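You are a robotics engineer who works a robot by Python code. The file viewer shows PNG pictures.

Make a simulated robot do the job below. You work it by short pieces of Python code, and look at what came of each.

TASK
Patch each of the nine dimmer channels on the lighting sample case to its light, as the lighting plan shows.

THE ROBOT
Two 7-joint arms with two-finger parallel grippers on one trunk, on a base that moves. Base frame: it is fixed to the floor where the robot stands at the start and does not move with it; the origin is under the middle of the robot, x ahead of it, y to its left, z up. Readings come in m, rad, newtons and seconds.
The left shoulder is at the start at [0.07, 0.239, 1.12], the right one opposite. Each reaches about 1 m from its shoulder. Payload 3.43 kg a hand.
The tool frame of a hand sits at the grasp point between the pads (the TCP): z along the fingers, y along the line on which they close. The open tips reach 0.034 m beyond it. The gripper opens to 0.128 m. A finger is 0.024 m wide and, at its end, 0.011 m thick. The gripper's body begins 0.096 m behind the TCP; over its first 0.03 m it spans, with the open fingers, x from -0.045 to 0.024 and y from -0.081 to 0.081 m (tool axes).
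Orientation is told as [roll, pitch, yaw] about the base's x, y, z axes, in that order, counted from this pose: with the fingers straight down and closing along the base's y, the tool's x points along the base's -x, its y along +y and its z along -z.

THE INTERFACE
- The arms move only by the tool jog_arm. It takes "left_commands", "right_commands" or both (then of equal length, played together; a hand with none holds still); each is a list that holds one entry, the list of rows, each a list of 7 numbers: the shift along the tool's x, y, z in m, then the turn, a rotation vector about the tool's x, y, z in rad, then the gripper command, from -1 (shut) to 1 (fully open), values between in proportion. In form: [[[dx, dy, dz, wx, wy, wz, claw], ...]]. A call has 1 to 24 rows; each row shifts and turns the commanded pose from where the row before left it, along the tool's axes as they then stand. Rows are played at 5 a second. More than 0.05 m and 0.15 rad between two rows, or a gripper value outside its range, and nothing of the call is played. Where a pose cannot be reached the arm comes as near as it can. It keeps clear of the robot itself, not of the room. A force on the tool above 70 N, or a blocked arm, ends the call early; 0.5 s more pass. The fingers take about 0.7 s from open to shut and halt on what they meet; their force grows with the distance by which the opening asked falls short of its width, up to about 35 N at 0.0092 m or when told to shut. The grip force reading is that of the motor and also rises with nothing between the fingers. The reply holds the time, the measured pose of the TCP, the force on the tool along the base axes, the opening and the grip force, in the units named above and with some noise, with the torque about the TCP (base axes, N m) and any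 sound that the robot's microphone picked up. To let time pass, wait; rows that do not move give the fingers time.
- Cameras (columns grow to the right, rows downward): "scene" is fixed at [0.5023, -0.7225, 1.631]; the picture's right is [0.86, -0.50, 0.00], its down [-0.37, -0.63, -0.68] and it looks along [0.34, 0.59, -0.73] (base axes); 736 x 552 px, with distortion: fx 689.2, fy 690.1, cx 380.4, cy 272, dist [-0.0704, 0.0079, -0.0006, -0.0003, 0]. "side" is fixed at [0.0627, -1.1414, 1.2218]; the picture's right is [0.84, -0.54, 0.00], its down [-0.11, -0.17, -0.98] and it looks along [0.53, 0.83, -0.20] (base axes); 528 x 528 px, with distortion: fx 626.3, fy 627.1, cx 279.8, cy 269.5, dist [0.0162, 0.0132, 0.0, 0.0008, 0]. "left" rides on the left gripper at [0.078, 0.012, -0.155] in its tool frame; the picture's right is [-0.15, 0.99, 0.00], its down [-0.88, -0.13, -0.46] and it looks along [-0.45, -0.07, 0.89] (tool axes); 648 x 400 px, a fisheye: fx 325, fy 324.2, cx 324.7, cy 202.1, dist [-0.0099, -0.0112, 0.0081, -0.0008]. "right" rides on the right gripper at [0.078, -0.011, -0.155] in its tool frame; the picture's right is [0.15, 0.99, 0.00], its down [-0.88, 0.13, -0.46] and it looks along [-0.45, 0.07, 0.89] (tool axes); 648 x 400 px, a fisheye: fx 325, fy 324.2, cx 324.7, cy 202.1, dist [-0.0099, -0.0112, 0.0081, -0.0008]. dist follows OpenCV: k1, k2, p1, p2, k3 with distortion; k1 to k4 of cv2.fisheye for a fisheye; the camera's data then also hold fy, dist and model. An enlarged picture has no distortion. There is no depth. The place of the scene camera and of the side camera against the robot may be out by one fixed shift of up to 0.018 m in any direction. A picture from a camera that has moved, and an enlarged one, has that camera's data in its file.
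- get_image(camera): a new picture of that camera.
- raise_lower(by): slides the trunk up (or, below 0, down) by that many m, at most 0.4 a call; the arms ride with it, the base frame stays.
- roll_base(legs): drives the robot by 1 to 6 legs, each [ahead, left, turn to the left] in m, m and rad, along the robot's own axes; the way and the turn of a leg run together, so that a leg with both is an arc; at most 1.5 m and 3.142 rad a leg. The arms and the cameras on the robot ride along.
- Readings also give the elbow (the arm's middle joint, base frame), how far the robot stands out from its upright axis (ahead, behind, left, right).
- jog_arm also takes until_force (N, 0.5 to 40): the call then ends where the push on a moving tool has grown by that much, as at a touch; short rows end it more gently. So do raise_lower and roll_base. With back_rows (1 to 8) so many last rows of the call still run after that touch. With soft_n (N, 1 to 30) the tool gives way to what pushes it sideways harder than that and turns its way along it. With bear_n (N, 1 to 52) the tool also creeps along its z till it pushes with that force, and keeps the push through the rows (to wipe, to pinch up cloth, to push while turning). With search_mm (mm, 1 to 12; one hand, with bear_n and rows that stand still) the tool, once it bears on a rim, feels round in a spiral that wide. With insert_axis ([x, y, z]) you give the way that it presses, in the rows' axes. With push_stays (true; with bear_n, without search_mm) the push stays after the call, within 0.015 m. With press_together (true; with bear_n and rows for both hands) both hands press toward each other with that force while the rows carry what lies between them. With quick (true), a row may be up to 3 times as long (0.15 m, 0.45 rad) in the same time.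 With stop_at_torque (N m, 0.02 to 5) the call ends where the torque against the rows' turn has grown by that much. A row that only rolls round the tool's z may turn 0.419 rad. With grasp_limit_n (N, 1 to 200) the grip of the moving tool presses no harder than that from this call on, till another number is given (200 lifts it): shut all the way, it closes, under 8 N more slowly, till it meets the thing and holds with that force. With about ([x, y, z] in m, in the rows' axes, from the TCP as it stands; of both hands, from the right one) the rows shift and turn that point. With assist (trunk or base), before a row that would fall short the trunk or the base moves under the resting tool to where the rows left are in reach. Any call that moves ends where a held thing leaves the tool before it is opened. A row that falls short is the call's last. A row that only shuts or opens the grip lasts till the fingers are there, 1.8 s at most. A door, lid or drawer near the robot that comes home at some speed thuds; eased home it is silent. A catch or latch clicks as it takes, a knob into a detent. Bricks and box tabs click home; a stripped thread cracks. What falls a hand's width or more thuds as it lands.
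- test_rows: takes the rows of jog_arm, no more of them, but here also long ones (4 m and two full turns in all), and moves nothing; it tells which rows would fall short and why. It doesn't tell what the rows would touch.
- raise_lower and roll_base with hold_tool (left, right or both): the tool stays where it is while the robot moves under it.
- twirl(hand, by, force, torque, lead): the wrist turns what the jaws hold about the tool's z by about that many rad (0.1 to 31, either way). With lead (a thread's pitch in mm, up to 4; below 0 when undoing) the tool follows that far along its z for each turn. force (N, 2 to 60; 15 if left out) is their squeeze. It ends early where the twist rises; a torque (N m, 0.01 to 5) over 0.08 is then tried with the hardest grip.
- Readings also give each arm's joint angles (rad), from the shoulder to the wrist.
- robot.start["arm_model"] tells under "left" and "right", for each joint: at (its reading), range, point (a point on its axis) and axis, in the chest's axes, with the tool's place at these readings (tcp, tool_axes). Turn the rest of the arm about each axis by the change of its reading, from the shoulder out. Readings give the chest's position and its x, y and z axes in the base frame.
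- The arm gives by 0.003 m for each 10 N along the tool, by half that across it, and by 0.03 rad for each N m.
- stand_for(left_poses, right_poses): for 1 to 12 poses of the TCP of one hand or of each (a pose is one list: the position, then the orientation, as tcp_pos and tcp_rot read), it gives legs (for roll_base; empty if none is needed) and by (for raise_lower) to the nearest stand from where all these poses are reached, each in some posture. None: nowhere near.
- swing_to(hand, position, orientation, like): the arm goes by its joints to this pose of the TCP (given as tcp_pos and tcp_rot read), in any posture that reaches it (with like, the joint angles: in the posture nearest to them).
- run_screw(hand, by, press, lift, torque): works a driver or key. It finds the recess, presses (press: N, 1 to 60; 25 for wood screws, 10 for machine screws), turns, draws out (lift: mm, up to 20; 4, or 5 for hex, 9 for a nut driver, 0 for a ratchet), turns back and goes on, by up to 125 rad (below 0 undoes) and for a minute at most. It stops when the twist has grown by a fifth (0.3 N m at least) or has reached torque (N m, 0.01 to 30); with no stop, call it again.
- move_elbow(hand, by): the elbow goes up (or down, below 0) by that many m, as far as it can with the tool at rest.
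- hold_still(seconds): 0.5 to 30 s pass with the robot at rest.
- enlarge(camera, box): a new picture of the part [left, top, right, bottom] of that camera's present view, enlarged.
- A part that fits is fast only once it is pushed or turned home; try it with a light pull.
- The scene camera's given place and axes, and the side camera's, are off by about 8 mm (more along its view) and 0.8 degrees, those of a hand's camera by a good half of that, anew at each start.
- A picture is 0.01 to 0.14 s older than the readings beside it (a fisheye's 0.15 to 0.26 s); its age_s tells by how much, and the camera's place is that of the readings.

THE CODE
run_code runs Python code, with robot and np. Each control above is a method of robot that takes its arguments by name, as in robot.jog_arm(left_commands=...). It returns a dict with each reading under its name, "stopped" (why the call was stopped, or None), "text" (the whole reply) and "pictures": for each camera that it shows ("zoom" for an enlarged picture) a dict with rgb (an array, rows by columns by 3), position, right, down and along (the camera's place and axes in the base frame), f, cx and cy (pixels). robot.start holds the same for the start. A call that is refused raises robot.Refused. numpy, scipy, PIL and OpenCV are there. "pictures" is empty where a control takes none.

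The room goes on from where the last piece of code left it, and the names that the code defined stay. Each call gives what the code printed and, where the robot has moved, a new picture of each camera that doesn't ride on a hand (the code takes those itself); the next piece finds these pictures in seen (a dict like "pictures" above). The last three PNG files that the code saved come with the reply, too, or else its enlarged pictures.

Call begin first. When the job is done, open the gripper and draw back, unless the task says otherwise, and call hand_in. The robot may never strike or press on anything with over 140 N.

Request:
begin()

```text
The code runs in /workdir/runs/start0.
time: 0.0
left_tcp_pos: [0.5933, 0.3651, 1.1633]
left_tcp_rot: [-0.001, 0.001, 0.0]
left_contact_force: [0.3, -0.6, -0.6]
left_wrist_torque: [0.0, 0.0, 0.01]
left_gripper_width: 0.1279
left_grip_force: 0.1
left_joint angles: [1.998, 0.862, -1.459, 1.52, -1.295, 2.012, -2.405]
left_elbow: [0.3435, 0.5426, 1.25]
right_tcp_pos: [0.4888, -0.1817, 1.1305]
right_tcp_rot: [-0.001, 0.002, 0.0]
right_contact_force: [-0.7, 0.8, -0.5]
right_wrist_torque: [0.04, -0.04, -0.02]
right_gripper_width: 0.1282
right_grip_force: 0.1
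right_joint angles: [1.798, 0.651, -1.138, 1.96, -1.157, 2.009, -1.7]
right_elbow: [0.4167, -0.4731, 1.2126]
trunk travel left (down, up): [-0.6, 0.34]
robot x, y, heading: [0.0006, 0.001, -0.002]
stands out: [0.652, 0.299, 0.621, 0.555]
chest position: [0.0051, 0.0006, 1.1207]
chest axes: [[1.0, 0.0, -0.0041], [0.0, 1.0, -0.0005], [0.0041, 0.0005, 1.0]]
at 0 s; pictures: scene, side
```

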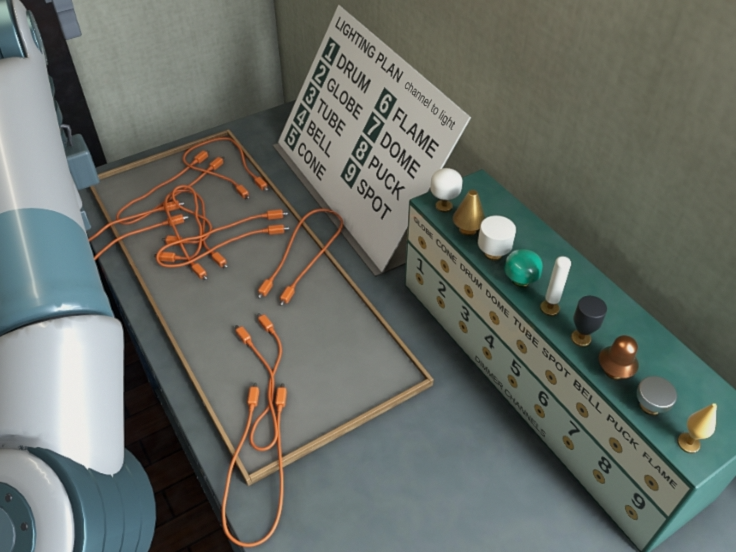

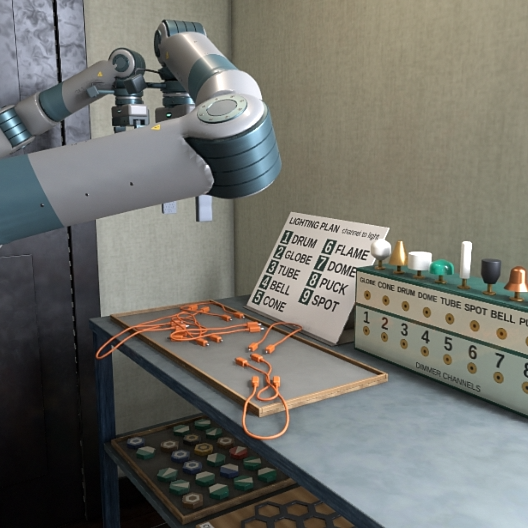

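```python
import cv2, json
from PIL import Image
print(robot.start.keys())
print({k:v for k,v in robot.start.items() if k not in('pictures','text')})
def save(p,name):
    Image.fromarray(p['rgb']).save(name)
r=robot.get_image(camera='left'); print(r['text']); save(r['pictures']['left'],'l.png')
print({k:v for k,v in r['pictures']['left'].items() if k!='rgb'})
r=robot.get_image(camera='right'); save(r['pictures']['right'],'r.png')
r=robot.enlarge(camera='scene',box=[60,110,380,350]); save(r['pictures']['zoom'],'z.png')
print({k:v for k,v in r['pictures']['zoom'].items() if k!='rgb'}, r['pictures']['zoom']['rgb'].shape)
```

```text
dict_keys(['stopped', 'text', 'time', 'left_tcp_pos', 'left_tcp_rot', 'left_contact_force', 'left_wrist_torque', 'left_gripper_width', 'left_grip_force', 'left_joint angles', 'left_elbow', 'right_tcp_pos', 'right_tcp_rot', 'right_contact_force', 'right_wrist_torque', 'right_gripper_width', 'right_grip_force', 'right_joint angles', 'right_elbow', 'trunk travel left (down, up)', 'robot x, y, heading', 'stands out', 'chest position', 'chest axes', 'pictures', 'arm_model'])
{'stopped': None, 'time': 0.0, 'left_tcp_pos': [0.5933, 0.3651, 1.1633], 'left_tcp_rot': [-0.001, 0.001, 0.0], 'left_contact_force': [0.3, -0.6, -0.6], 'left_wrist_torque': [0.0, 0.0, 0.01], 'left_gripper_width': 0.1279, 'left_grip_force': 0.1, 'left_joint angles': [1.998, 0.862, -1.459, 1.52, -1.295, 2.012, -2.405], 'left_elbow': [0.3435, 0.5426, 1.25], 'right_tcp_pos': [0.4888, -0.1817, 1.1305], 'right_tcp_rot': [-0.001, 0.002, 0.0], 'right_contact_force': [-0.7, 0.8, -0.5], 'right_wrist_torque': [0.04, -0.04, -0.02], 'right_gripper_width': 0.1282, 'right_grip_force': 0.1, 'right_joint angles': [1.798, 0.651, -1.138, 1.96, -1.157, 2.009, -1.7], 'right_elbow': [0.4167, -0.4731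, 1.2126], 'trunk travel left (down, up)': [-0.6, 0.34], 'robot x, y, heading': [0.0006, 0.001, -0.002], 'stands out': [0.652, 0.299, 0.621, 0.555], 'chest position': [0.0051, 0.0006, 1.1207], 'chest axes': [[1.0, 0.0, -0.0041], [0.0, 1.0, -0.0005], [0.0041, 0.0005, 1.0]], 'arm_model': {'left': {'at': [1.99893, 0.86254, -1.4584, 1.52001, -1.29434, 2.01149, -2.40559], 'range': [[-1.15192, 2.96706], [-0.40143, 2.56563], [-2.56563, 2.56563], [0.03491, 2.51327], [-2.86234, 2.86234], [-2.00713, 2.00713], [-3.00197, 3.00197]], 'point': [[0.0655, 0.1627, 0.0007], [0.0655, 0.2388, 0.0008], [0.1414, 0.3364, 0.0358], [0.3393, 0.5431, 0.1313], [0.4294, 0.5035, 0.1859], [0.5822, 0.3645, 0.2845], [0.5826, 0.3646, 0.2295]], 'axis': [[0.0, -1.0, -0.0005], [-0.4188, -0.0005, 0.9081], [-0.5907, -0.7594, -0.2728], [0.4936, -0.0725, -0.8667], [-0.6676, 0.6071, -0.431], [0.671, 0.7414, 0.0051], [-0.007, -0.0005, 1.0]], 'slides': [False, False, False, False, False, False, False], 'tcp': [0.5839, 0.3647, 0.0485], 'tool_axes': [[-1.0, -0.0004, -0.007], [-0.0004, 1.0, 0.0005], [0.007, 0.0005, -1.0]]}, 'right': {'at': [1.79734, 0.65066, -1.13813, 1.95966, -1.15663, 2.00905, -1.69925], 'range': [[-1.15192, 2.96706], [-0.40143, 2.56563], [-2.56563, 2.56563], [0.03491, 2.51327], [-2.86234, 2.86234], [-2.00713, 2.00713], [-3.00197, 3.00197]], 'point': [[0.0655, -0.1639, 0.0005], [0.0655, -0.24, 0.0005], [0.165, -0.3179, 0.0238], [0.4116, -0.476, 0.0957], [0.4526, -0.3887, 0.1536], [0.4785, -0.1832, 0.251], [0.4789, -0.1831, 0.196]], 'axis': [[0.0, -1.0, -0.0005], [0.2285, 0.0005, -0.9735], [0.7746, -0.6058, 0.1815], [-0.4547, -0.3341, 0.8256], [0.113, 0.8978, 0.4256], [-0.9917, 0.1281, -0.007], [0.0072, 0.0004, -1.0]], 'slides': [False, False, False, False, False, False, False], 'tcp': [0.4802, -0.183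, 0.015], 'tool_axes': [[-1.0, 0.0, -0.0072], [0.0, 1.0, 0.0004], [0.0072, 0.0004, -1.0]]}}}
taken
{'position': array([0.5156, 0.3763, 1.3175]), 'right': array([ 0.1449,  0.9895, -0.0014]), 'down': array([ 0.881 , -0.1284,  0.4554]), 'along': array([ 0.4504, -0.0673, -0.8903]), 'f': 325.0, 'cx': 324.7, 'cy': 202.1, 'fy': 324.2, 'dist': array([-0.0099, -0.0112,  0.0081, -0.0008]), 'model': 'fisheye', 'age_s': 0.158}
{'position': array([ 0.5023, -0.7225,  1.631 ]), 'right': array([ 0.8649, -0.5019,  0.    ]), 'down': array([-0.3662, -0.6312, -0.6838]), 'along': array([ 0.3432,  0.5914, -0.7297]), 'f': 1554.4, 'cx': 736.5, 'cy': 371.5, 'age_s': 0.08} (550, 736, 3)
at 0 s; pictures: l.png, r.png, z.png
```

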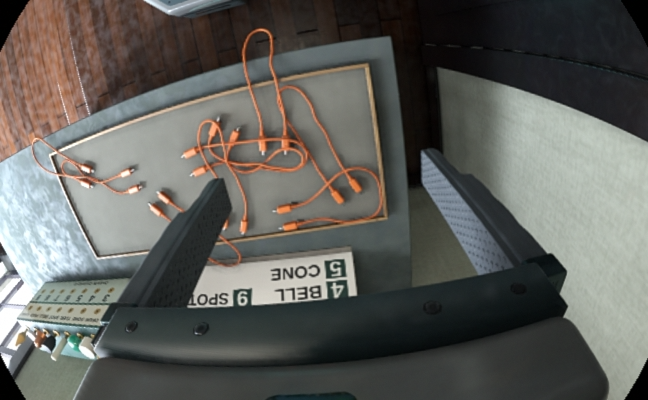

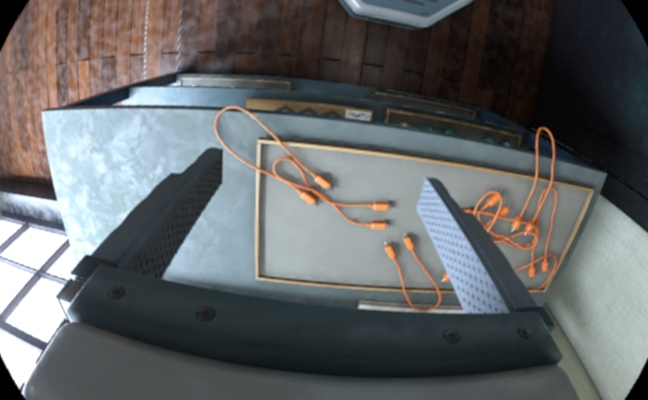

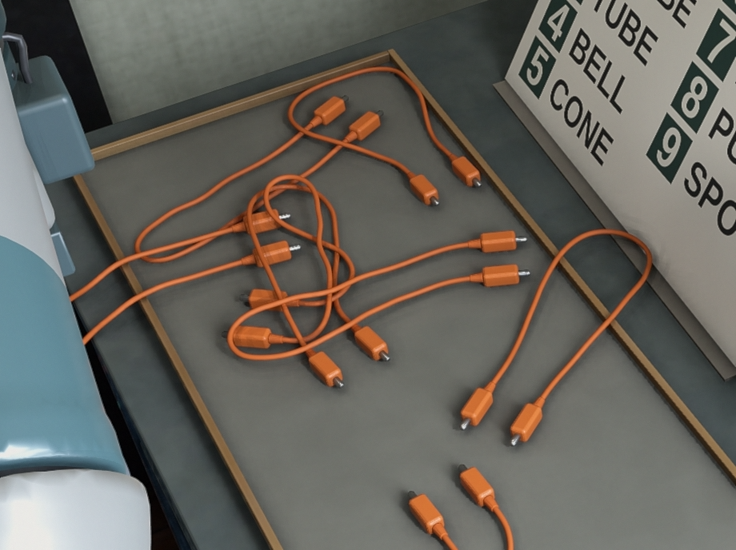

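```python
r=robot.enlarge(camera='scene',box=[390,150,736,552]); save(r['pictures']['zoom'],'z1.png'); Z1=r['pictures']['zoom']
r=robot.enlarge(camera='side',box=[340,220,528,420]); save(r['pictures']['zoom'],'z2.png'); Z2=r['pictures']['zoom']
r=robot.enlarge(camera='scene',box=[260,0,500,280]); save(r['pictures']['zoom'],'z3.png')
```

```text
at 0 s; pictures: z1.png, z2.png, z3.png
```

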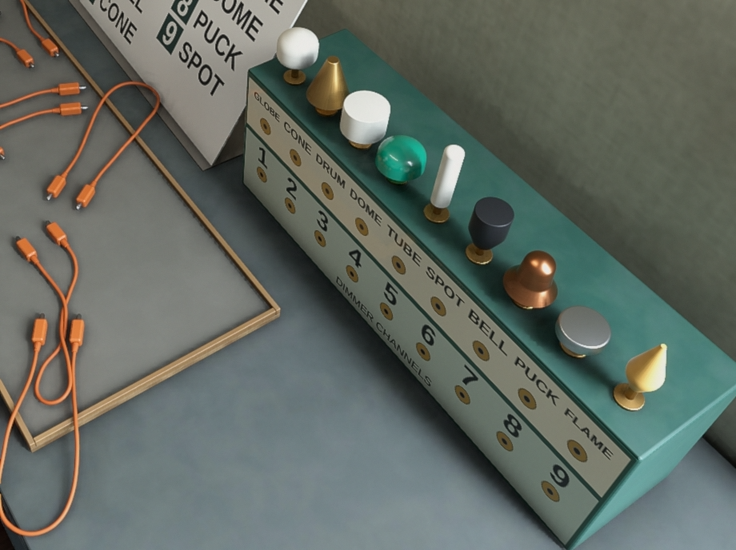

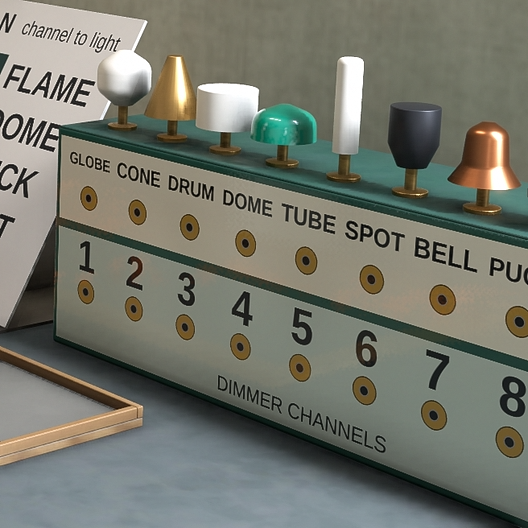

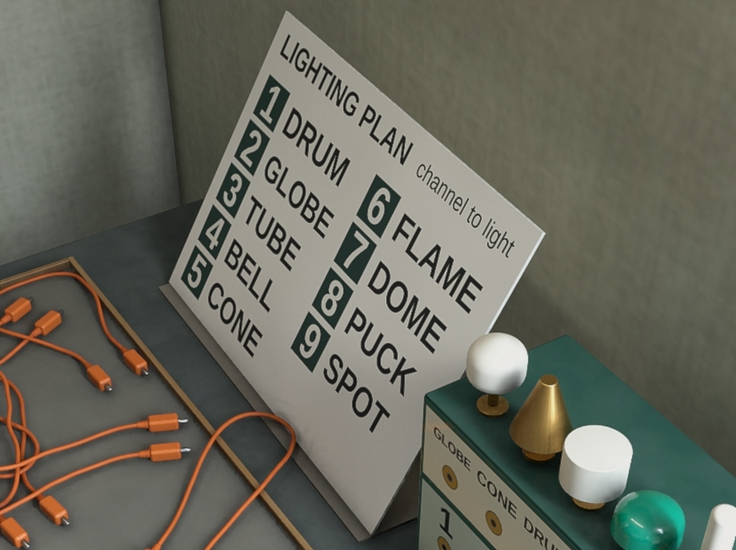

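```python
from scipy.spatial.transform import Rotation as Rot
from scipy.optimize import least_squares
np.set_printoptions(precision=4,suppress=True,linewidth=150)
def camR(p): return np.array([p['right'],p['down'],p['along']],float)
def Kof(p): return np.array([[p['f'],0,p['cx']],[0,p.get('fy',p['f']),p['cy']],[0,0,1.]])
def ray(p,uv):
    uv=np.array(uv,float).reshape(-1,1,2)
    K=Kof(p)
    if 'dist' in p and p.get('dist') is not None:
        if p.get('model')=='fisheye': n=cv2.fisheye.undistortPoints(uv,K,np.array(p['dist'],float))
        else: n=cv2.undistortPoints(uv,K,np.array(p['dist'],float))
    else: n=cv2.undistortPoints(uv,K,None)
    n=n.reshape(-1,2); d=np.c_[n,np.ones(len(n))]@camR(p)
    d/=np.linalg.norm(d,axis=1)[:,None]
    return d[0] if len(d)==1 else d
def proj(p,X):
    X=np.array(X,float).reshape(-1,3); c=(X-p['position'])@camR(p).T
    K=Kof(p)
    if p.get('dist') is not None:
        if p.get('model')=='fisheye': u,_=cv2.fisheye.projectPoints(c.reshape(-1,1,3),np.zeros(3),np.zeros(3),K,np.array(p['dist'],float))
        else: u,_=cv2.projectPoints(c,np.zeros(3),np.zeros(3),K,np.array(p['dist'],float))
    else: u,_=cv2.projectPoints(c,np.zeros(3),np.zeros(3),K,None)
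    u=u.reshape(-1,2); return u[0] if len(u)==1 else u
def tri(obs):
    A=np.zeros((3,3));b=np.zeros(3);L=[]
    for p,uv in obs:
        d=ray(p,uv);M=np.eye(3)-np.outer(d,d);A+=M;b+=M@p['position'];L.append((M,p['position']))
    X=np.linalg.solve(A,b); return X,[float(np.linalg.norm(M@(X-o))) for M,o in L]
def onz(p,uv,z):
    d=ray(p,uv);o=np.array(p['position']);return o+d*(z-o[2])/d[2]
s1=[(265,126),(295,158),(327,191),(362,227),(399,265),(438,306),(481,351),(527,399),(577,451)]
s2=[(89,198),(137,211),(189,227),(245,243),(306,261),(371,279),(442,299),(519,321)]
b1=[(262,174),(290,205),(320,238),(352,273),(386,311),(423,351),(462,394),(504,440),(550,490)]
b2=[(86,292),(134,308),(185,327),(240,346),(299,367),(364,390),(433,415),(509,442)]
for a,b in zip(s1,s2): print(tri([(Z1,a),(Z2,b)]))
for a,b in zip(b1,b2): print(tri([(Z1,a),(Z2,b)]))
print('tray corner',tri([(Z1,(279,309)),(Z2,(142,406))]))
print('case bottom left',tri([(Z1,(244,183)),(Z2,(54,340))]))
print('case top left',tri([(Z1,(249,69)),(Z2,(60,126))]))
S0=robot.start['pictures']['scene'];D0=robot.start['pictures']['side']
print('tray near corner',tri([(S0,(249,478)),(D0,(260,409))]))
print('tray far corner',tri([(S0,(229,131)),(D0,(211,300))]))
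```

```text
(array([ 0.9393, -0.1137,  0.8974]), [0.009684977711719406, 0.009684977711719384])
(array([ 0.9398, -0.1728,  0.8983]), [0.008866335569090665, 0.00886633556909075])
(array([ 0.943 , -0.2289,  0.8968]), [0.008522347432088474, 0.008522347432088458])
(array([ 0.9452, -0.287 ,  0.8966]), [0.007689435190645607, 0.007689435190645361])
(array([ 0.9482, -0.3442,  0.8957]), [0.007416784381841597, 0.007416784381841657])
(array([ 0.9496, -0.4019,  0.8962]), [0.007148113562238633, 0.007148113562238622])
(array([ 0.951 , -0.4603,  0.8965]), [0.006567255360636151, 0.006567255360636281])
(array([ 0.9528, -0.5179,  0.8965]), [0.006182358181386035, 0.006182358181385885])
(array([ 0.9395, -0.1131,  0.816 ]), [0.009593827274682911, 0.00959382727468268])
(array([ 0.9408, -0.1715,  0.817 ]), [0.009280251098335843, 0.00928025109833553])
(array([ 0.9432, -0.2284,  0.8158]), [0.00878131801603498, 0.008781318016034793])
(array([ 0.9451, -0.2861,  0.8161]), [0.008312267458325515, 0.008312267458325152])
(array([ 0.9463, -0.3442,  0.8163]), [0.007801539685359854, 0.007801539685359943])
(array([ 0.9491, -0.4018,  0.8158]), [0.007509371047071412, 0.00750937104707139])
(array([ 0.9511, -0.4591,  0.8153]), [0.0070767193085323555, 0.007076719308532498])
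(array([ 0.9534, -0.5165,  0.8149]), [0.006947883826778275, 0.006947883826778241])
tray corner (array([ 0.8663, -0.2655,  0.7783]), [0.008872792812002966, 0.008872792812002941])
case bottom left (array([ 0.9391, -0.0742,  0.7629]), [0.009103113854327148, 0.009103113854327022])
case top left (array([ 0.9409, -0.0727,  0.9514]), [0.009381936014317891, 0.009381936014317931])
tray near corner (array([ 0.5687, -0.2758,  0.7802]), [0.008028809941851166, 0.008028809941851275])
tray far corner (array([0.8389, 0.4629, 0.7812]), [0.013968485557340324, 0.013968485557340362])
at 0 s; pictures: none, as the robot has not moved
```

```python
import time
R0=np.diag([-1.,1,-1])
def rpy2R(rpy): return Rot.from_euler('xyz',rpy).as_matrix()@R0
def R2rpy(R): return Rot.from_matrix(R@R0.T).as_euler('xyz')
ST={'r':robot.start}
GRIP={'left':1.0,'right':1.0}
def upd(r):
    if 'right_tcp_pos' in r or 'left_tcp_pos' in r:
        d=dict(ST['r']); d.update(r); ST['r']=d
    return r
def pose(h):
    r=ST['r']; return np.array(r[h+'_tcp_pos'],float), rpy2R(r[h+'_tcp_rot'])
def mkrows(p,R,p1,R1,g,step=0.04,rstep=0.12,n=None):
    rv=Rot.from_matrix(R.T@R1).as_rotvec()
    if n is None: n=max(1,int(np.ceil(max(np.linalg.norm(p1-p)/step,np.linalg.norm(rv)/rstep))))
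    rows=[];Rc=R.copy();dp=(p1-p)/n;dR=Rot.from_rotvec(rv/n).as_matrix()
    for i in range(n):
        rows.append([float(x) for x in list(Rc.T@dp)+list(rv/n)+[g]]);Rc=Rc@dR
    return rows
def brief(h):
    r=ST['r']
    return f"t={r['time']} {h} p={r[h+'_tcp_pos']} rot={r[h+'_tcp_rot']} F={r[h+'_contact_force']} w={r[h+'_gripper_width']} gf={r[h+'_grip_force']} q={r[h+'_joint angles']} el={r[h+'_elbow']}"
def jog(h,rows,**kw):
    r=None
    for i in range(0,len(rows),24):
        r=upd(robot.jog_arm(**{h+'_commands':[rows[i:i+24]]},**kw))
        if r['stopped']:
            print('STOPPED:',r['stopped']);break
    return r
def move(h,p1=None,R1=None,g=None,step=0.04,rstep=0.12,v=True,**kw):
    p,R=pose(h)
    p1=p if p1 is None else np.array(p1,float); R1=R if R1 is None else R1
    if g is not None: GRIP[h]=g
    r=jog(h,mkrows(p,R,p1,R1,GRIP[h],step,rstep),**kw)
    p,R=pose(h)
    if v: print(brief(h),'err',(p-p1).round(4),round(float(np.linalg.norm(Rot.from_matrix(R.T@R1).as_rotvec())),3))
    return r
def test(h,p1,R1):
    p,R=pose(h)
    rows=mkrows(p,R,np.array(p1,float),R1,GRIP[h],0.08,0.24)[:24]
    r=robot.test_rows(**{h+'_commands':[rows]}); print(r['text']); return r
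r=move('right',[0.62,-0.18,0.95],rpy2R([0,0,0]))
print(r['text'])
r=robot.get_image(camera='right'); save(r['pictures']['right'],'r.png'); print(r.keys())
```

```text
t=2.5 right p=[0.621, -0.1803, 0.9513] rot=[-0.003, 0.002, 0.0] F=[0.0, 0.4, 0.5] w=0.1282 gf=0.0 q=[1.684, 0.628, -1.555, 1.719, -1.47, 1.637, -2.046] el=[0.4353, -0.463, 1.1651] err [ 0.001  -0.0003  0.0013] 0.004
time: 2.5
left_tcp_pos: [0.5932, 0.3655, 1.1632]
left_tcp_rot: [-0.003, 0.001, 0.0]
left_contact_force: [0.4, 0.0, -0.4]
left_wrist_torque: [-0.03, 0.02, 0.02]
left_gripper_width: 0.1279
left_grip_force: 0.0
left_joint angles: [1.995, 0.866, -1.459, 1.525, -1.295, 2.009, -2.405]
left_elbow: [0.3426, 0.5421, 1.2513]
right_tcp_pos: [0.621, -0.1803, 0.9513]
right_tcp_rot: [-0.003, 0.002, 0.0]
right_contact_force: [0.0, 0.4, 0.5]
right_wrist_torque: [-0.02, 0.01, 0.0]
right_gripper_width: 0.1282
right_grip_force: 0.0
right_joint angles: [1.684, 0.628, -1.555, 1.719, -1.47, 1.637, -2.046]
right_elbow: [0.4353, -0.463, 1.1651]
right joints allow a turn about the tool's z of: [5.061, -0.873]
trunk travel left (down, up): [-0.6, 0.34]
robot x, y, heading: [0.0006, 0.001, -0.002]
stands out: [0.673, 0.299, 0.622, 0.535]
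chest position: [0.0027, 0.0014, 1.1225]
chest axes: [[1.0, 0.0, -0.0043], [0.0, 1.0, -0.0006], [0.0043, 0.0006, 1.0]]
dict_keys(['stopped', 'text', 'taken', 'pictures'])
at 2 s; pictures: scene, side, r.png
```

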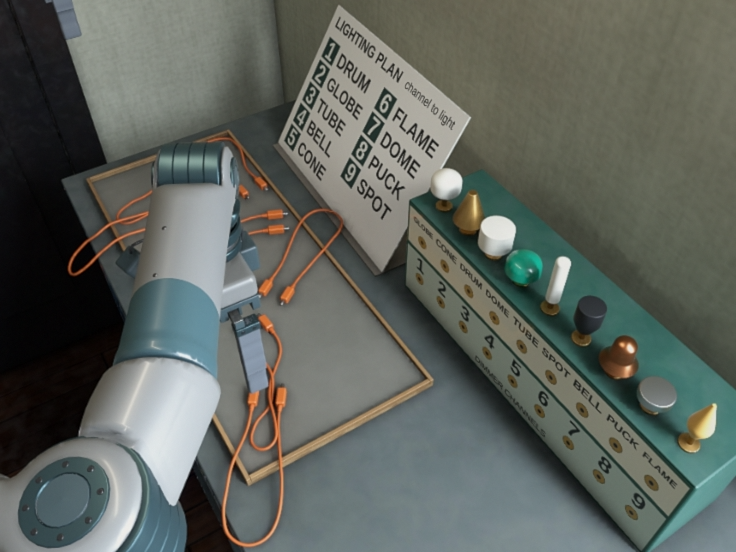

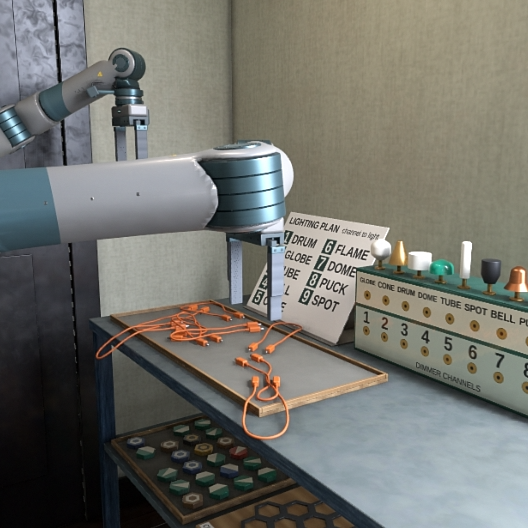

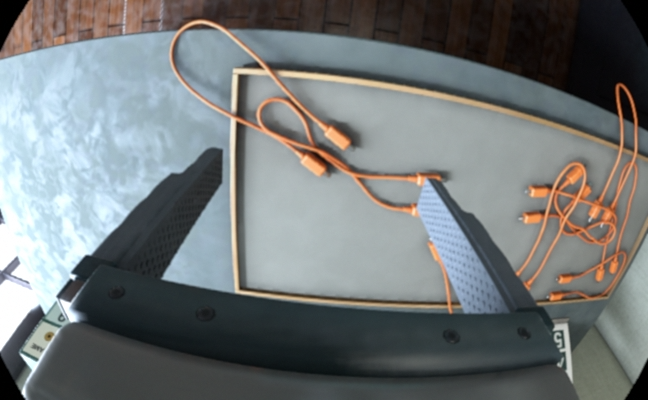

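```python
def zoom(cam,box,name=None):
    r=robot.enlarge(camera=cam,box=[int(round(b)) for b in box]); p=r['pictures']['zoom']
    if name: save(p,name)
    return p
def snap(cam,name=None):
    p=robot.get_image(camera=cam)['pictures'][cam]
    if name: save(p,name)
    return p
A1=zoom('right',[270,115,380,185],'z1.png')
print({k:v for k,v in A1.items() if k!='rgb'},A1['rgb'].shape)
A2=zoom('side',[225,340,313,428],'z2.png')
A3=zoom('scene',[220,260,340,350],'z3.png')
```

```text
{'position': array([ 0.5426, -0.1928,  1.1055]), 'right': array([-0.1462,  0.9892, -0.0017]), 'down': array([0.8817, 0.131 , 0.4533]), 'along': array([ 0.4486,  0.0647, -0.8914]), 'f': 1847.7, 'cx': 321.7, 'cy': 629.7, 'age_s': 0.234} (648, 648, 3)
at 2 s; pictures: z1.png, z2.png, z3.png
```

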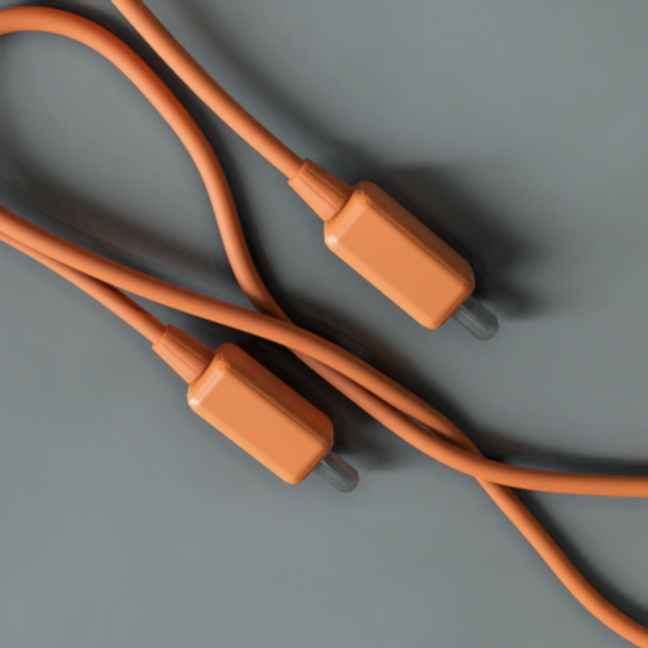

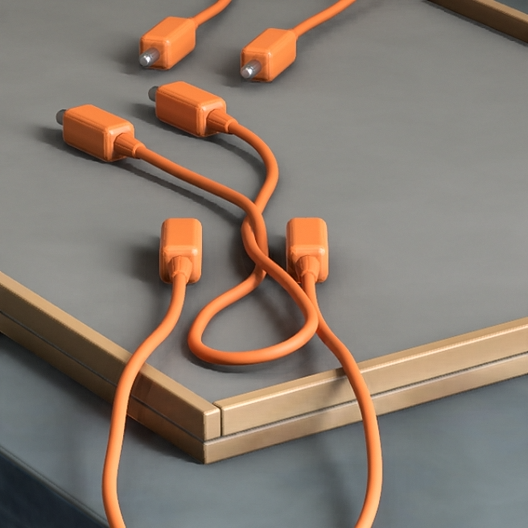

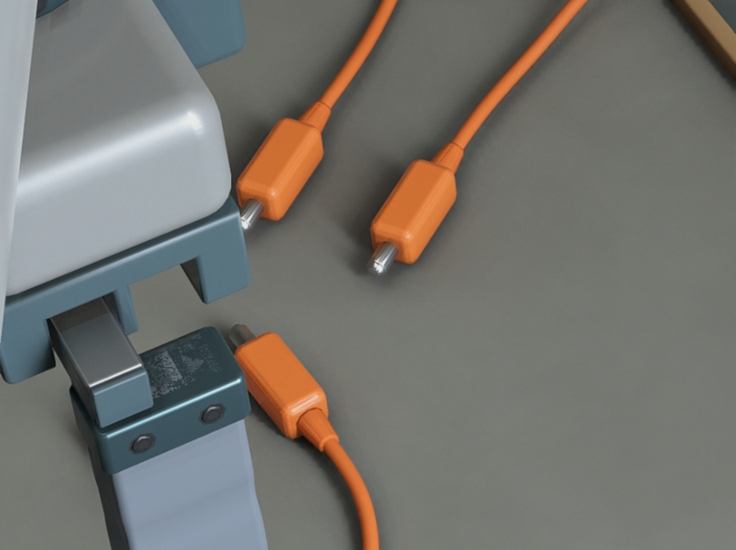

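```python
Rs=robot.get_image(camera='right')['pictures']['right']
for uv in [(20,55),(150,33),(320,37),(500,85),(600,130)]: print('edge',onz(Rs,uv,0.76))
for uv in [(236,71),(238,291)]: print('tray',onz(Rs,uv,0.778))
for uv in [(345,215),(452,305),(490,332),(297,168),(205,378),(312,463),(350,484)]: print(onz(A1,uv,0.772))
def TR(yaw=0.,tilt=np.pi/4,roll=0.):
    # camera on top/far side; fingers tilted forward along heading yaw
    return Rot.from_euler('z',yaw).as_matrix()@Rot.from_euler('x',roll).as_matrix()@Rot.from_euler('y',-tilt).as_matrix()@Rot.from_euler('z',np.pi).as_matrix()@R0
print(TR(),R2rpy(TR()))
P=[[0.912,y,z]+list(R2rpy(TR())) for y in(-0.11,-0.575) for z in (0.834,0.915)]
print(robot.stand_for(right_poses=P)['text'])
P=[[0.912,y,z]+list(R2rpy(TR())) for y in(-0.11,-0.4) for z in (0.834,0.915)]
print(robot.stand_for(left_poses=P)['text'])
```

```text
edge [ 0.5428 -0.6434  0.76  ]
edge [ 0.5338 -0.3933  0.76  ]
edge [ 0.5295 -0.2002  0.76  ]
edge [0.5364 0.0101 0.76  ]
edge [0.5432 0.2063 0.76  ]
tray [ 0.5735 -0.2792  0.778 ]
tray [ 0.8634 -0.2684  0.778 ]
[ 0.6262 -0.1768  0.772 ]
[ 0.6399 -0.1545  0.772 ]
[ 0.644  -0.1466  0.772 ]
[ 0.619  -0.1866  0.772 ]
[ 0.6608 -0.1983  0.772 ]
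[ 0.6749 -0.1757  0.772 ]
[ 0.6781 -0.1678  0.772 ]
[[ 0.7071 -0.      0.7071]
 [-0.     -1.      0.    ]
 [ 0.7071 -0.     -0.7071]] [0.     0.7854 3.1416]
legs: [[0.15, -0.075, 0.0]]
by: 0.0
legs: [[0.15, -0.225, 0.0], [0.0, 0.0, -0.262]]
by: 0.0
at 2 s; pictures: scene, side
```

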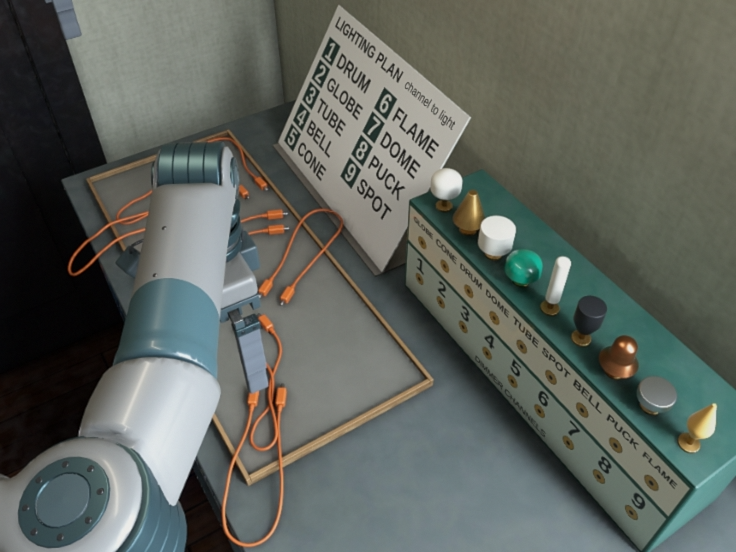

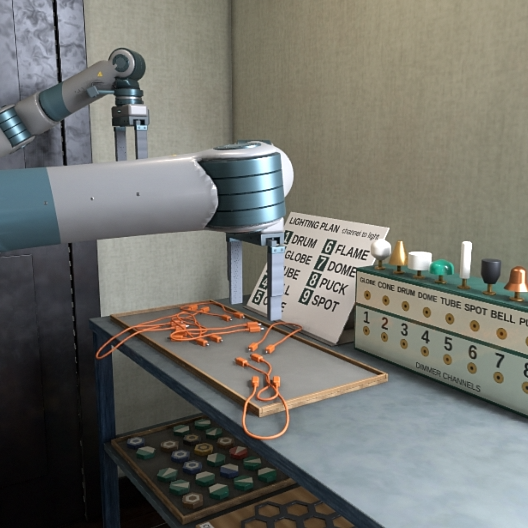

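```python
L0=snap('left')
z=zoom('left',[370,0,570,200],'z1.png')
for uv in [(422,45),(425,100),(428,140),(440,70)]: print('floor',onz(L0,uv,0.0))
for uv in [(391,37),(408,200)]: print('table',onz(L0,uv,0.76))
print(onz(L0,(190,14),0.2))
```

```text
floor [0.5338 0.7665 0.    ]
floor [0.7672 0.7592 0.    ]
floor [0.9453 0.7634 0.    ]
floor [0.6431 0.8351 0.    ]
table [0.506  0.4889 0.76  ]
table [0.8159 0.4969 0.76  ]
[ 0.2845 -0.0647  0.2   ]
at 2 s; pictures: z1.png
```

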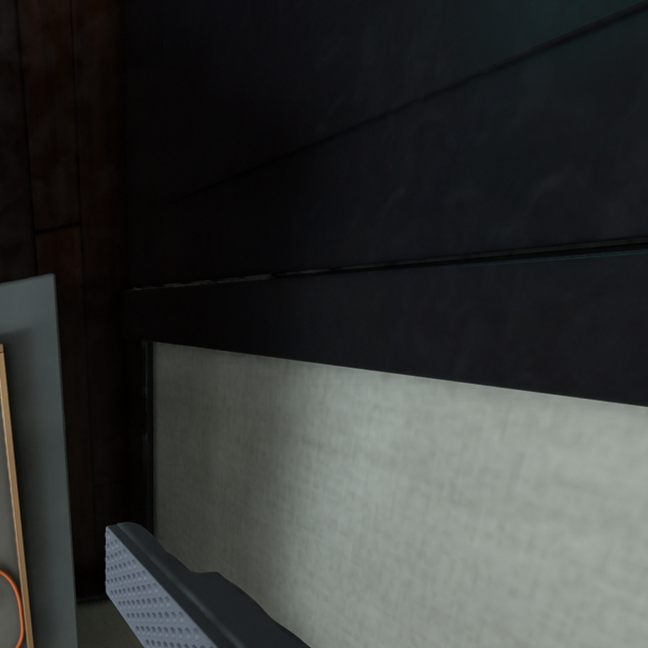

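```python
move('right',[0.58,-0.25,1.02])
r=jog('right',[[0,0,0,0,0,np.pi/12,1.0]]*12); print(brief('right'))
move('right',[0.62,-0.3,1.0],TR())
move('left',[0.56,0.25,1.05])
print(ST['r']['text'])
```

```text
t=3.7 right p=[0.5786, -0.2509, 1.0214] rot=[0.004, -0.004, 0.002] F=[0.0, -0.1, 0.5] w=0.1282 gf=0.0 q=[1.78, 0.799, -1.491, 1.838, -1.372, 1.747, -2.08] el=[0.384, -0.5233, 1.1915] err [-0.0014 -0.0009  0.0014] 0.009
t=6.7 right p=[0.5783, -0.2498, 1.0187] rot=[0.004, 0.002, 3.138] F=[0.5, 0.0, -0.3] w=0.1282 gf=0.1 q=[1.962, 0.789, -1.744, 1.833, -1.286, 1.606, 1.03] el=[0.3724, -0.5214, 1.2372]
t=8.8 right p=[0.6215, -0.301, 1.0003] rot=[-0.007, 0.783, 3.143] F=[0.3, -0.3, -0.5] w=0.1282 gf=0.0 q=[1.862, 1.079, -1.772, 2.281, -2.185, 1.262, 1.323] el=[0.2933, -0.6016, 1.1795] err [ 0.0015 -0.001   0.0003] 0.008
t=10.7 left p=[0.5621, 0.2495, 1.0482] rot=[-0.001, 0.001, 0.0] F=[0.3, 0.1, 0.5] w=0.1279 gf=0.0 q=[2.004, 0.799, -1.712, 1.857, -1.236, 1.651, -2.093] el=[0.36, 0.5244, 1.2478] err [ 0.0021 -0.0005 -0.0018] 0.0
time: 10.7
left_tcp_pos: [0.5621, 0.2495, 1.0482]
left_tcp_rot: [-0.001, 0.001, 0.0]
left_contact_force: [0.3, 0.1, 0.5]
left_wrist_torque: [0.04, -0.03, -0.01]
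left_gripper_width: 0.1279
left_grip_force: 0.0
left_joint angles: [2.004, 0.799, -1.712, 1.857, -1.236, 1.651, -2.093]
left_elbow: [0.36, 0.5244, 1.2478]
right_tcp_pos: [0.6217, -0.3014, 1.0002]
right_tcp_rot: [-0.006, 0.783, -3.142]
right_contact_force: [0.0, 0.5, 0.5]
right_wrist_torque: [-0.01, 0.0, -0.03]
right_gripper_width: 0.1282
right_grip_force: 0.0
right_joint angles: [1.885, 1.075, -1.796, 2.279, -2.182, 1.255, 1.328]
right_elbow: [0.2921, -0.6017, 1.1824]
left joints allow a turn about the tool's z of: [0.873, -5.411]
trunk travel left (down, up): [-0.6, 0.34]
robot x, y, heading: [0.0006, 0.001, -0.002]
stands out: [0.653, 0.299, 0.599, 0.674]
chest position: [0.0044, -0.0015, 1.1175]
chest axes: [[1.0, 0.0, -0.0037], [0.0, 1.0, 0.0003], [0.0037, -0.0003, 1.0]]
at 11 s; pictures: scene, side
```

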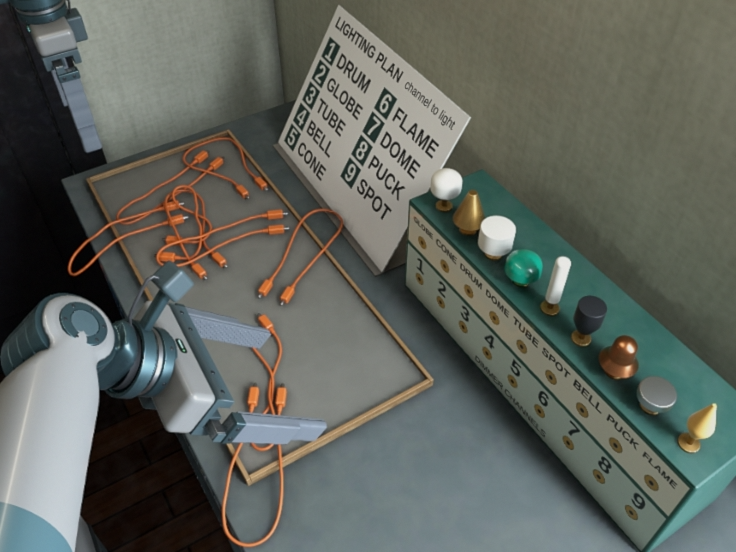

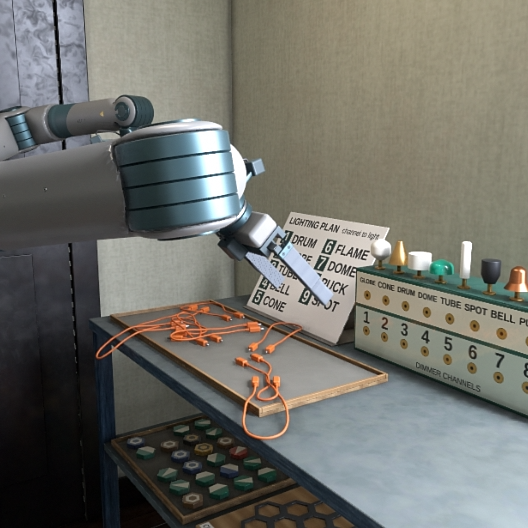

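```python
r=jog('left',[[0,0,0,0,0,-np.pi/12,1.0]]*12); print(brief('left'))
move('left',[0.60,0.22,1.02],TR(0,0.5))
r=upd(robot.roll_base(legs=[[0.13,-0.10,0]])); print(r['text'])
snap('right','r.png');snap('left','l.png')
```

```text
t=13.7 left p=[0.5599, 0.2505, 1.0508] rot=[0.001, -0.007, 3.142] F=[-0.8, 0.5, -0.1] w=0.1279 gf=0.1 q=[2.251, 0.745, -2.073, 1.859, -1.103, 1.438, 0.956] el=[0.3417, 0.5106, 1.3187]
t=15.1 left p=[0.6007, 0.2204, 1.0186] rot=[0.002, 0.503, 3.138] F=[-0.6, 0.1, 0.3] w=0.1279 gf=0.1 q=[2.265, 0.754, -2.149, 2.159, -1.71, 1.121, 1.395] el=[0.3367, 0.5118, 1.3179] err [ 0.0007  0.0004 -0.0014] 0.006
time: 17.2
left_tcp_pos: [0.7287, 0.1205, 1.0206]
left_tcp_rot: [0.002, 0.507, 3.138]
left_contact_force: [0.7, 0.4, 0.0]
left_wrist_torque: [0.0, 0.01, 0.0]
left_gripper_width: 0.1279
left_grip_force: 0.0
left_joint angles: [2.265, 0.754, -2.149, 2.159, -1.71, 1.119, 1.395]
left_elbow: [0.4624, 0.4136, 1.3188]
right_tcp_pos: [0.748, -0.4012, 1.0001]
right_tcp_rot: [-0.006, 0.785, -3.141]
right_contact_force: [0.4, 0.0, 0.6]
right_wrist_torque: [0.02, 0.03, -0.01]
right_gripper_width: 0.1282
right_grip_force: 0.0
right_joint angles: [1.883, 1.075, -1.796, 2.279, -2.185, 1.253, 1.33]
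right_elbow: [0.4194, -0.7014, 1.1832]
trunk travel left (down, up): [-0.599, 0.341]
robot x, y, heading: [0.1321, -0.0997, -0.001]
stands out: [0.653, 0.299, 0.596, 0.674]
chest position: [0.1318, -0.1002, 1.1182]
chest axes: [[1.0, 0.0, -0.0031], [0.0, 1.0, 0.0002], [0.0031, -0.0002, 1.0]]
at 17 s; pictures: scene, side, r.png, l.png
```

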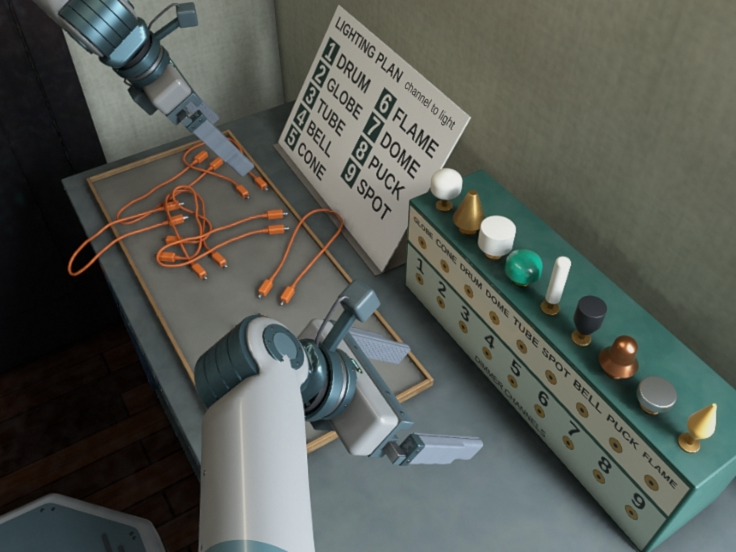

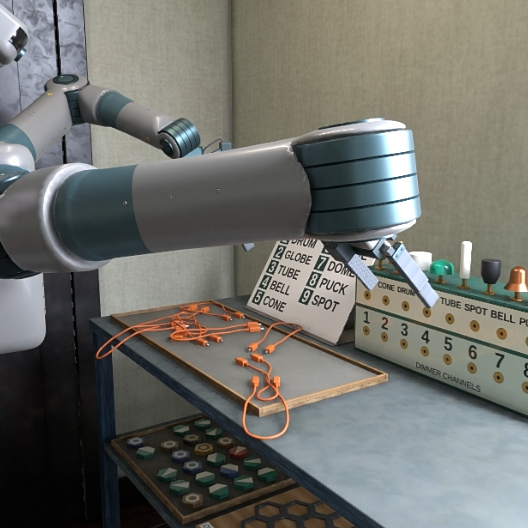

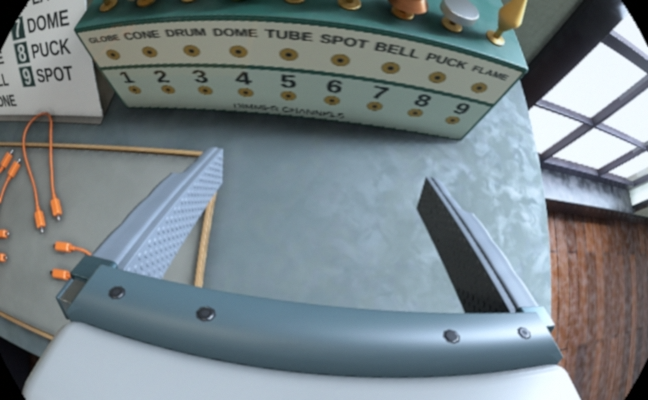

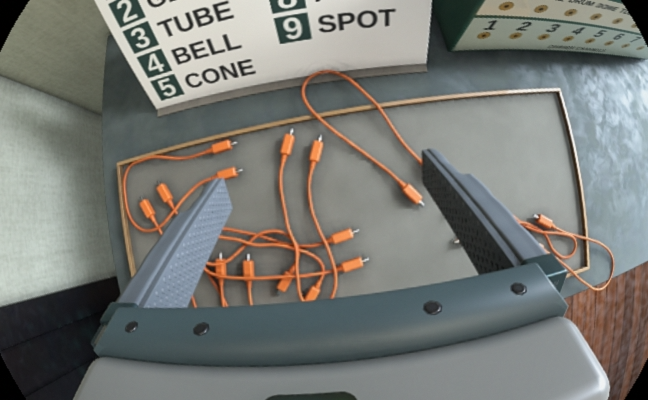

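```python
move('right',[0.82,-0.35,0.90],TR())
p=snap('right','r.png')
SOCK={}
for c in range(1,10):
    SOCK[('t',c)]=np.array([0.939+0.00195*(c-1),-0.1137-0.0577*(c-1),0.8966])
    SOCK[('b',c)]=np.array([0.939+0.00195*(c-1),-0.1137-0.0577*(c-1),0.8160])
uv=proj(p,SOCK[('b',5)]);print(uv,proj(p,SOCK[('t',5)]))
z=zoom('right',[uv[0]-65,uv[1]-90,uv[0]+65,uv[1]+40],'z1.png')
print(proj(z,SOCK[('b',5)]),proj(z,SOCK[('t',5)]))
for i in range(4):
    p=snap('right');print(p['position'],p['along'],p['right'])
```

```text
t=18.7 right p=[0.8209, -0.3458, 0.8985] rot=[0.001, 0.786, -3.138] F=[0.1, -1.0, 0.3] w=0.1282 gf=0.2 q=[1.689, 0.855, -1.861, 2.068, -2.405, 1.164, 1.463] el=[0.5018, -0.641, 1.1399] err [ 0.0009  0.0042 -0.0015] 0.003
[326.4152  99.1324] [338.5894  37.3938]
[324.5334 475.5195] [378.7685 175.2727]
[ 0.7656 -0.3358  1.0628] [ 0.3114 -0.0682 -0.9478] [ 0.105  -0.9888  0.1055]
[ 0.7656 -0.3358  1.0628] [ 0.3114 -0.0682 -0.9478] [ 0.105  -0.9888  0.1055]
[ 0.7656 -0.3358  1.0628] [ 0.3114 -0.0682 -0.9478] [ 0.105  -0.9888  0.1055]
[ 0.7656 -0.3358  1.0628] [ 0.3114 -0.0682 -0.9478] [ 0.105  -0.9888  0.1055]
at 19 s; pictures: scene, side, r.png, z1.png
```

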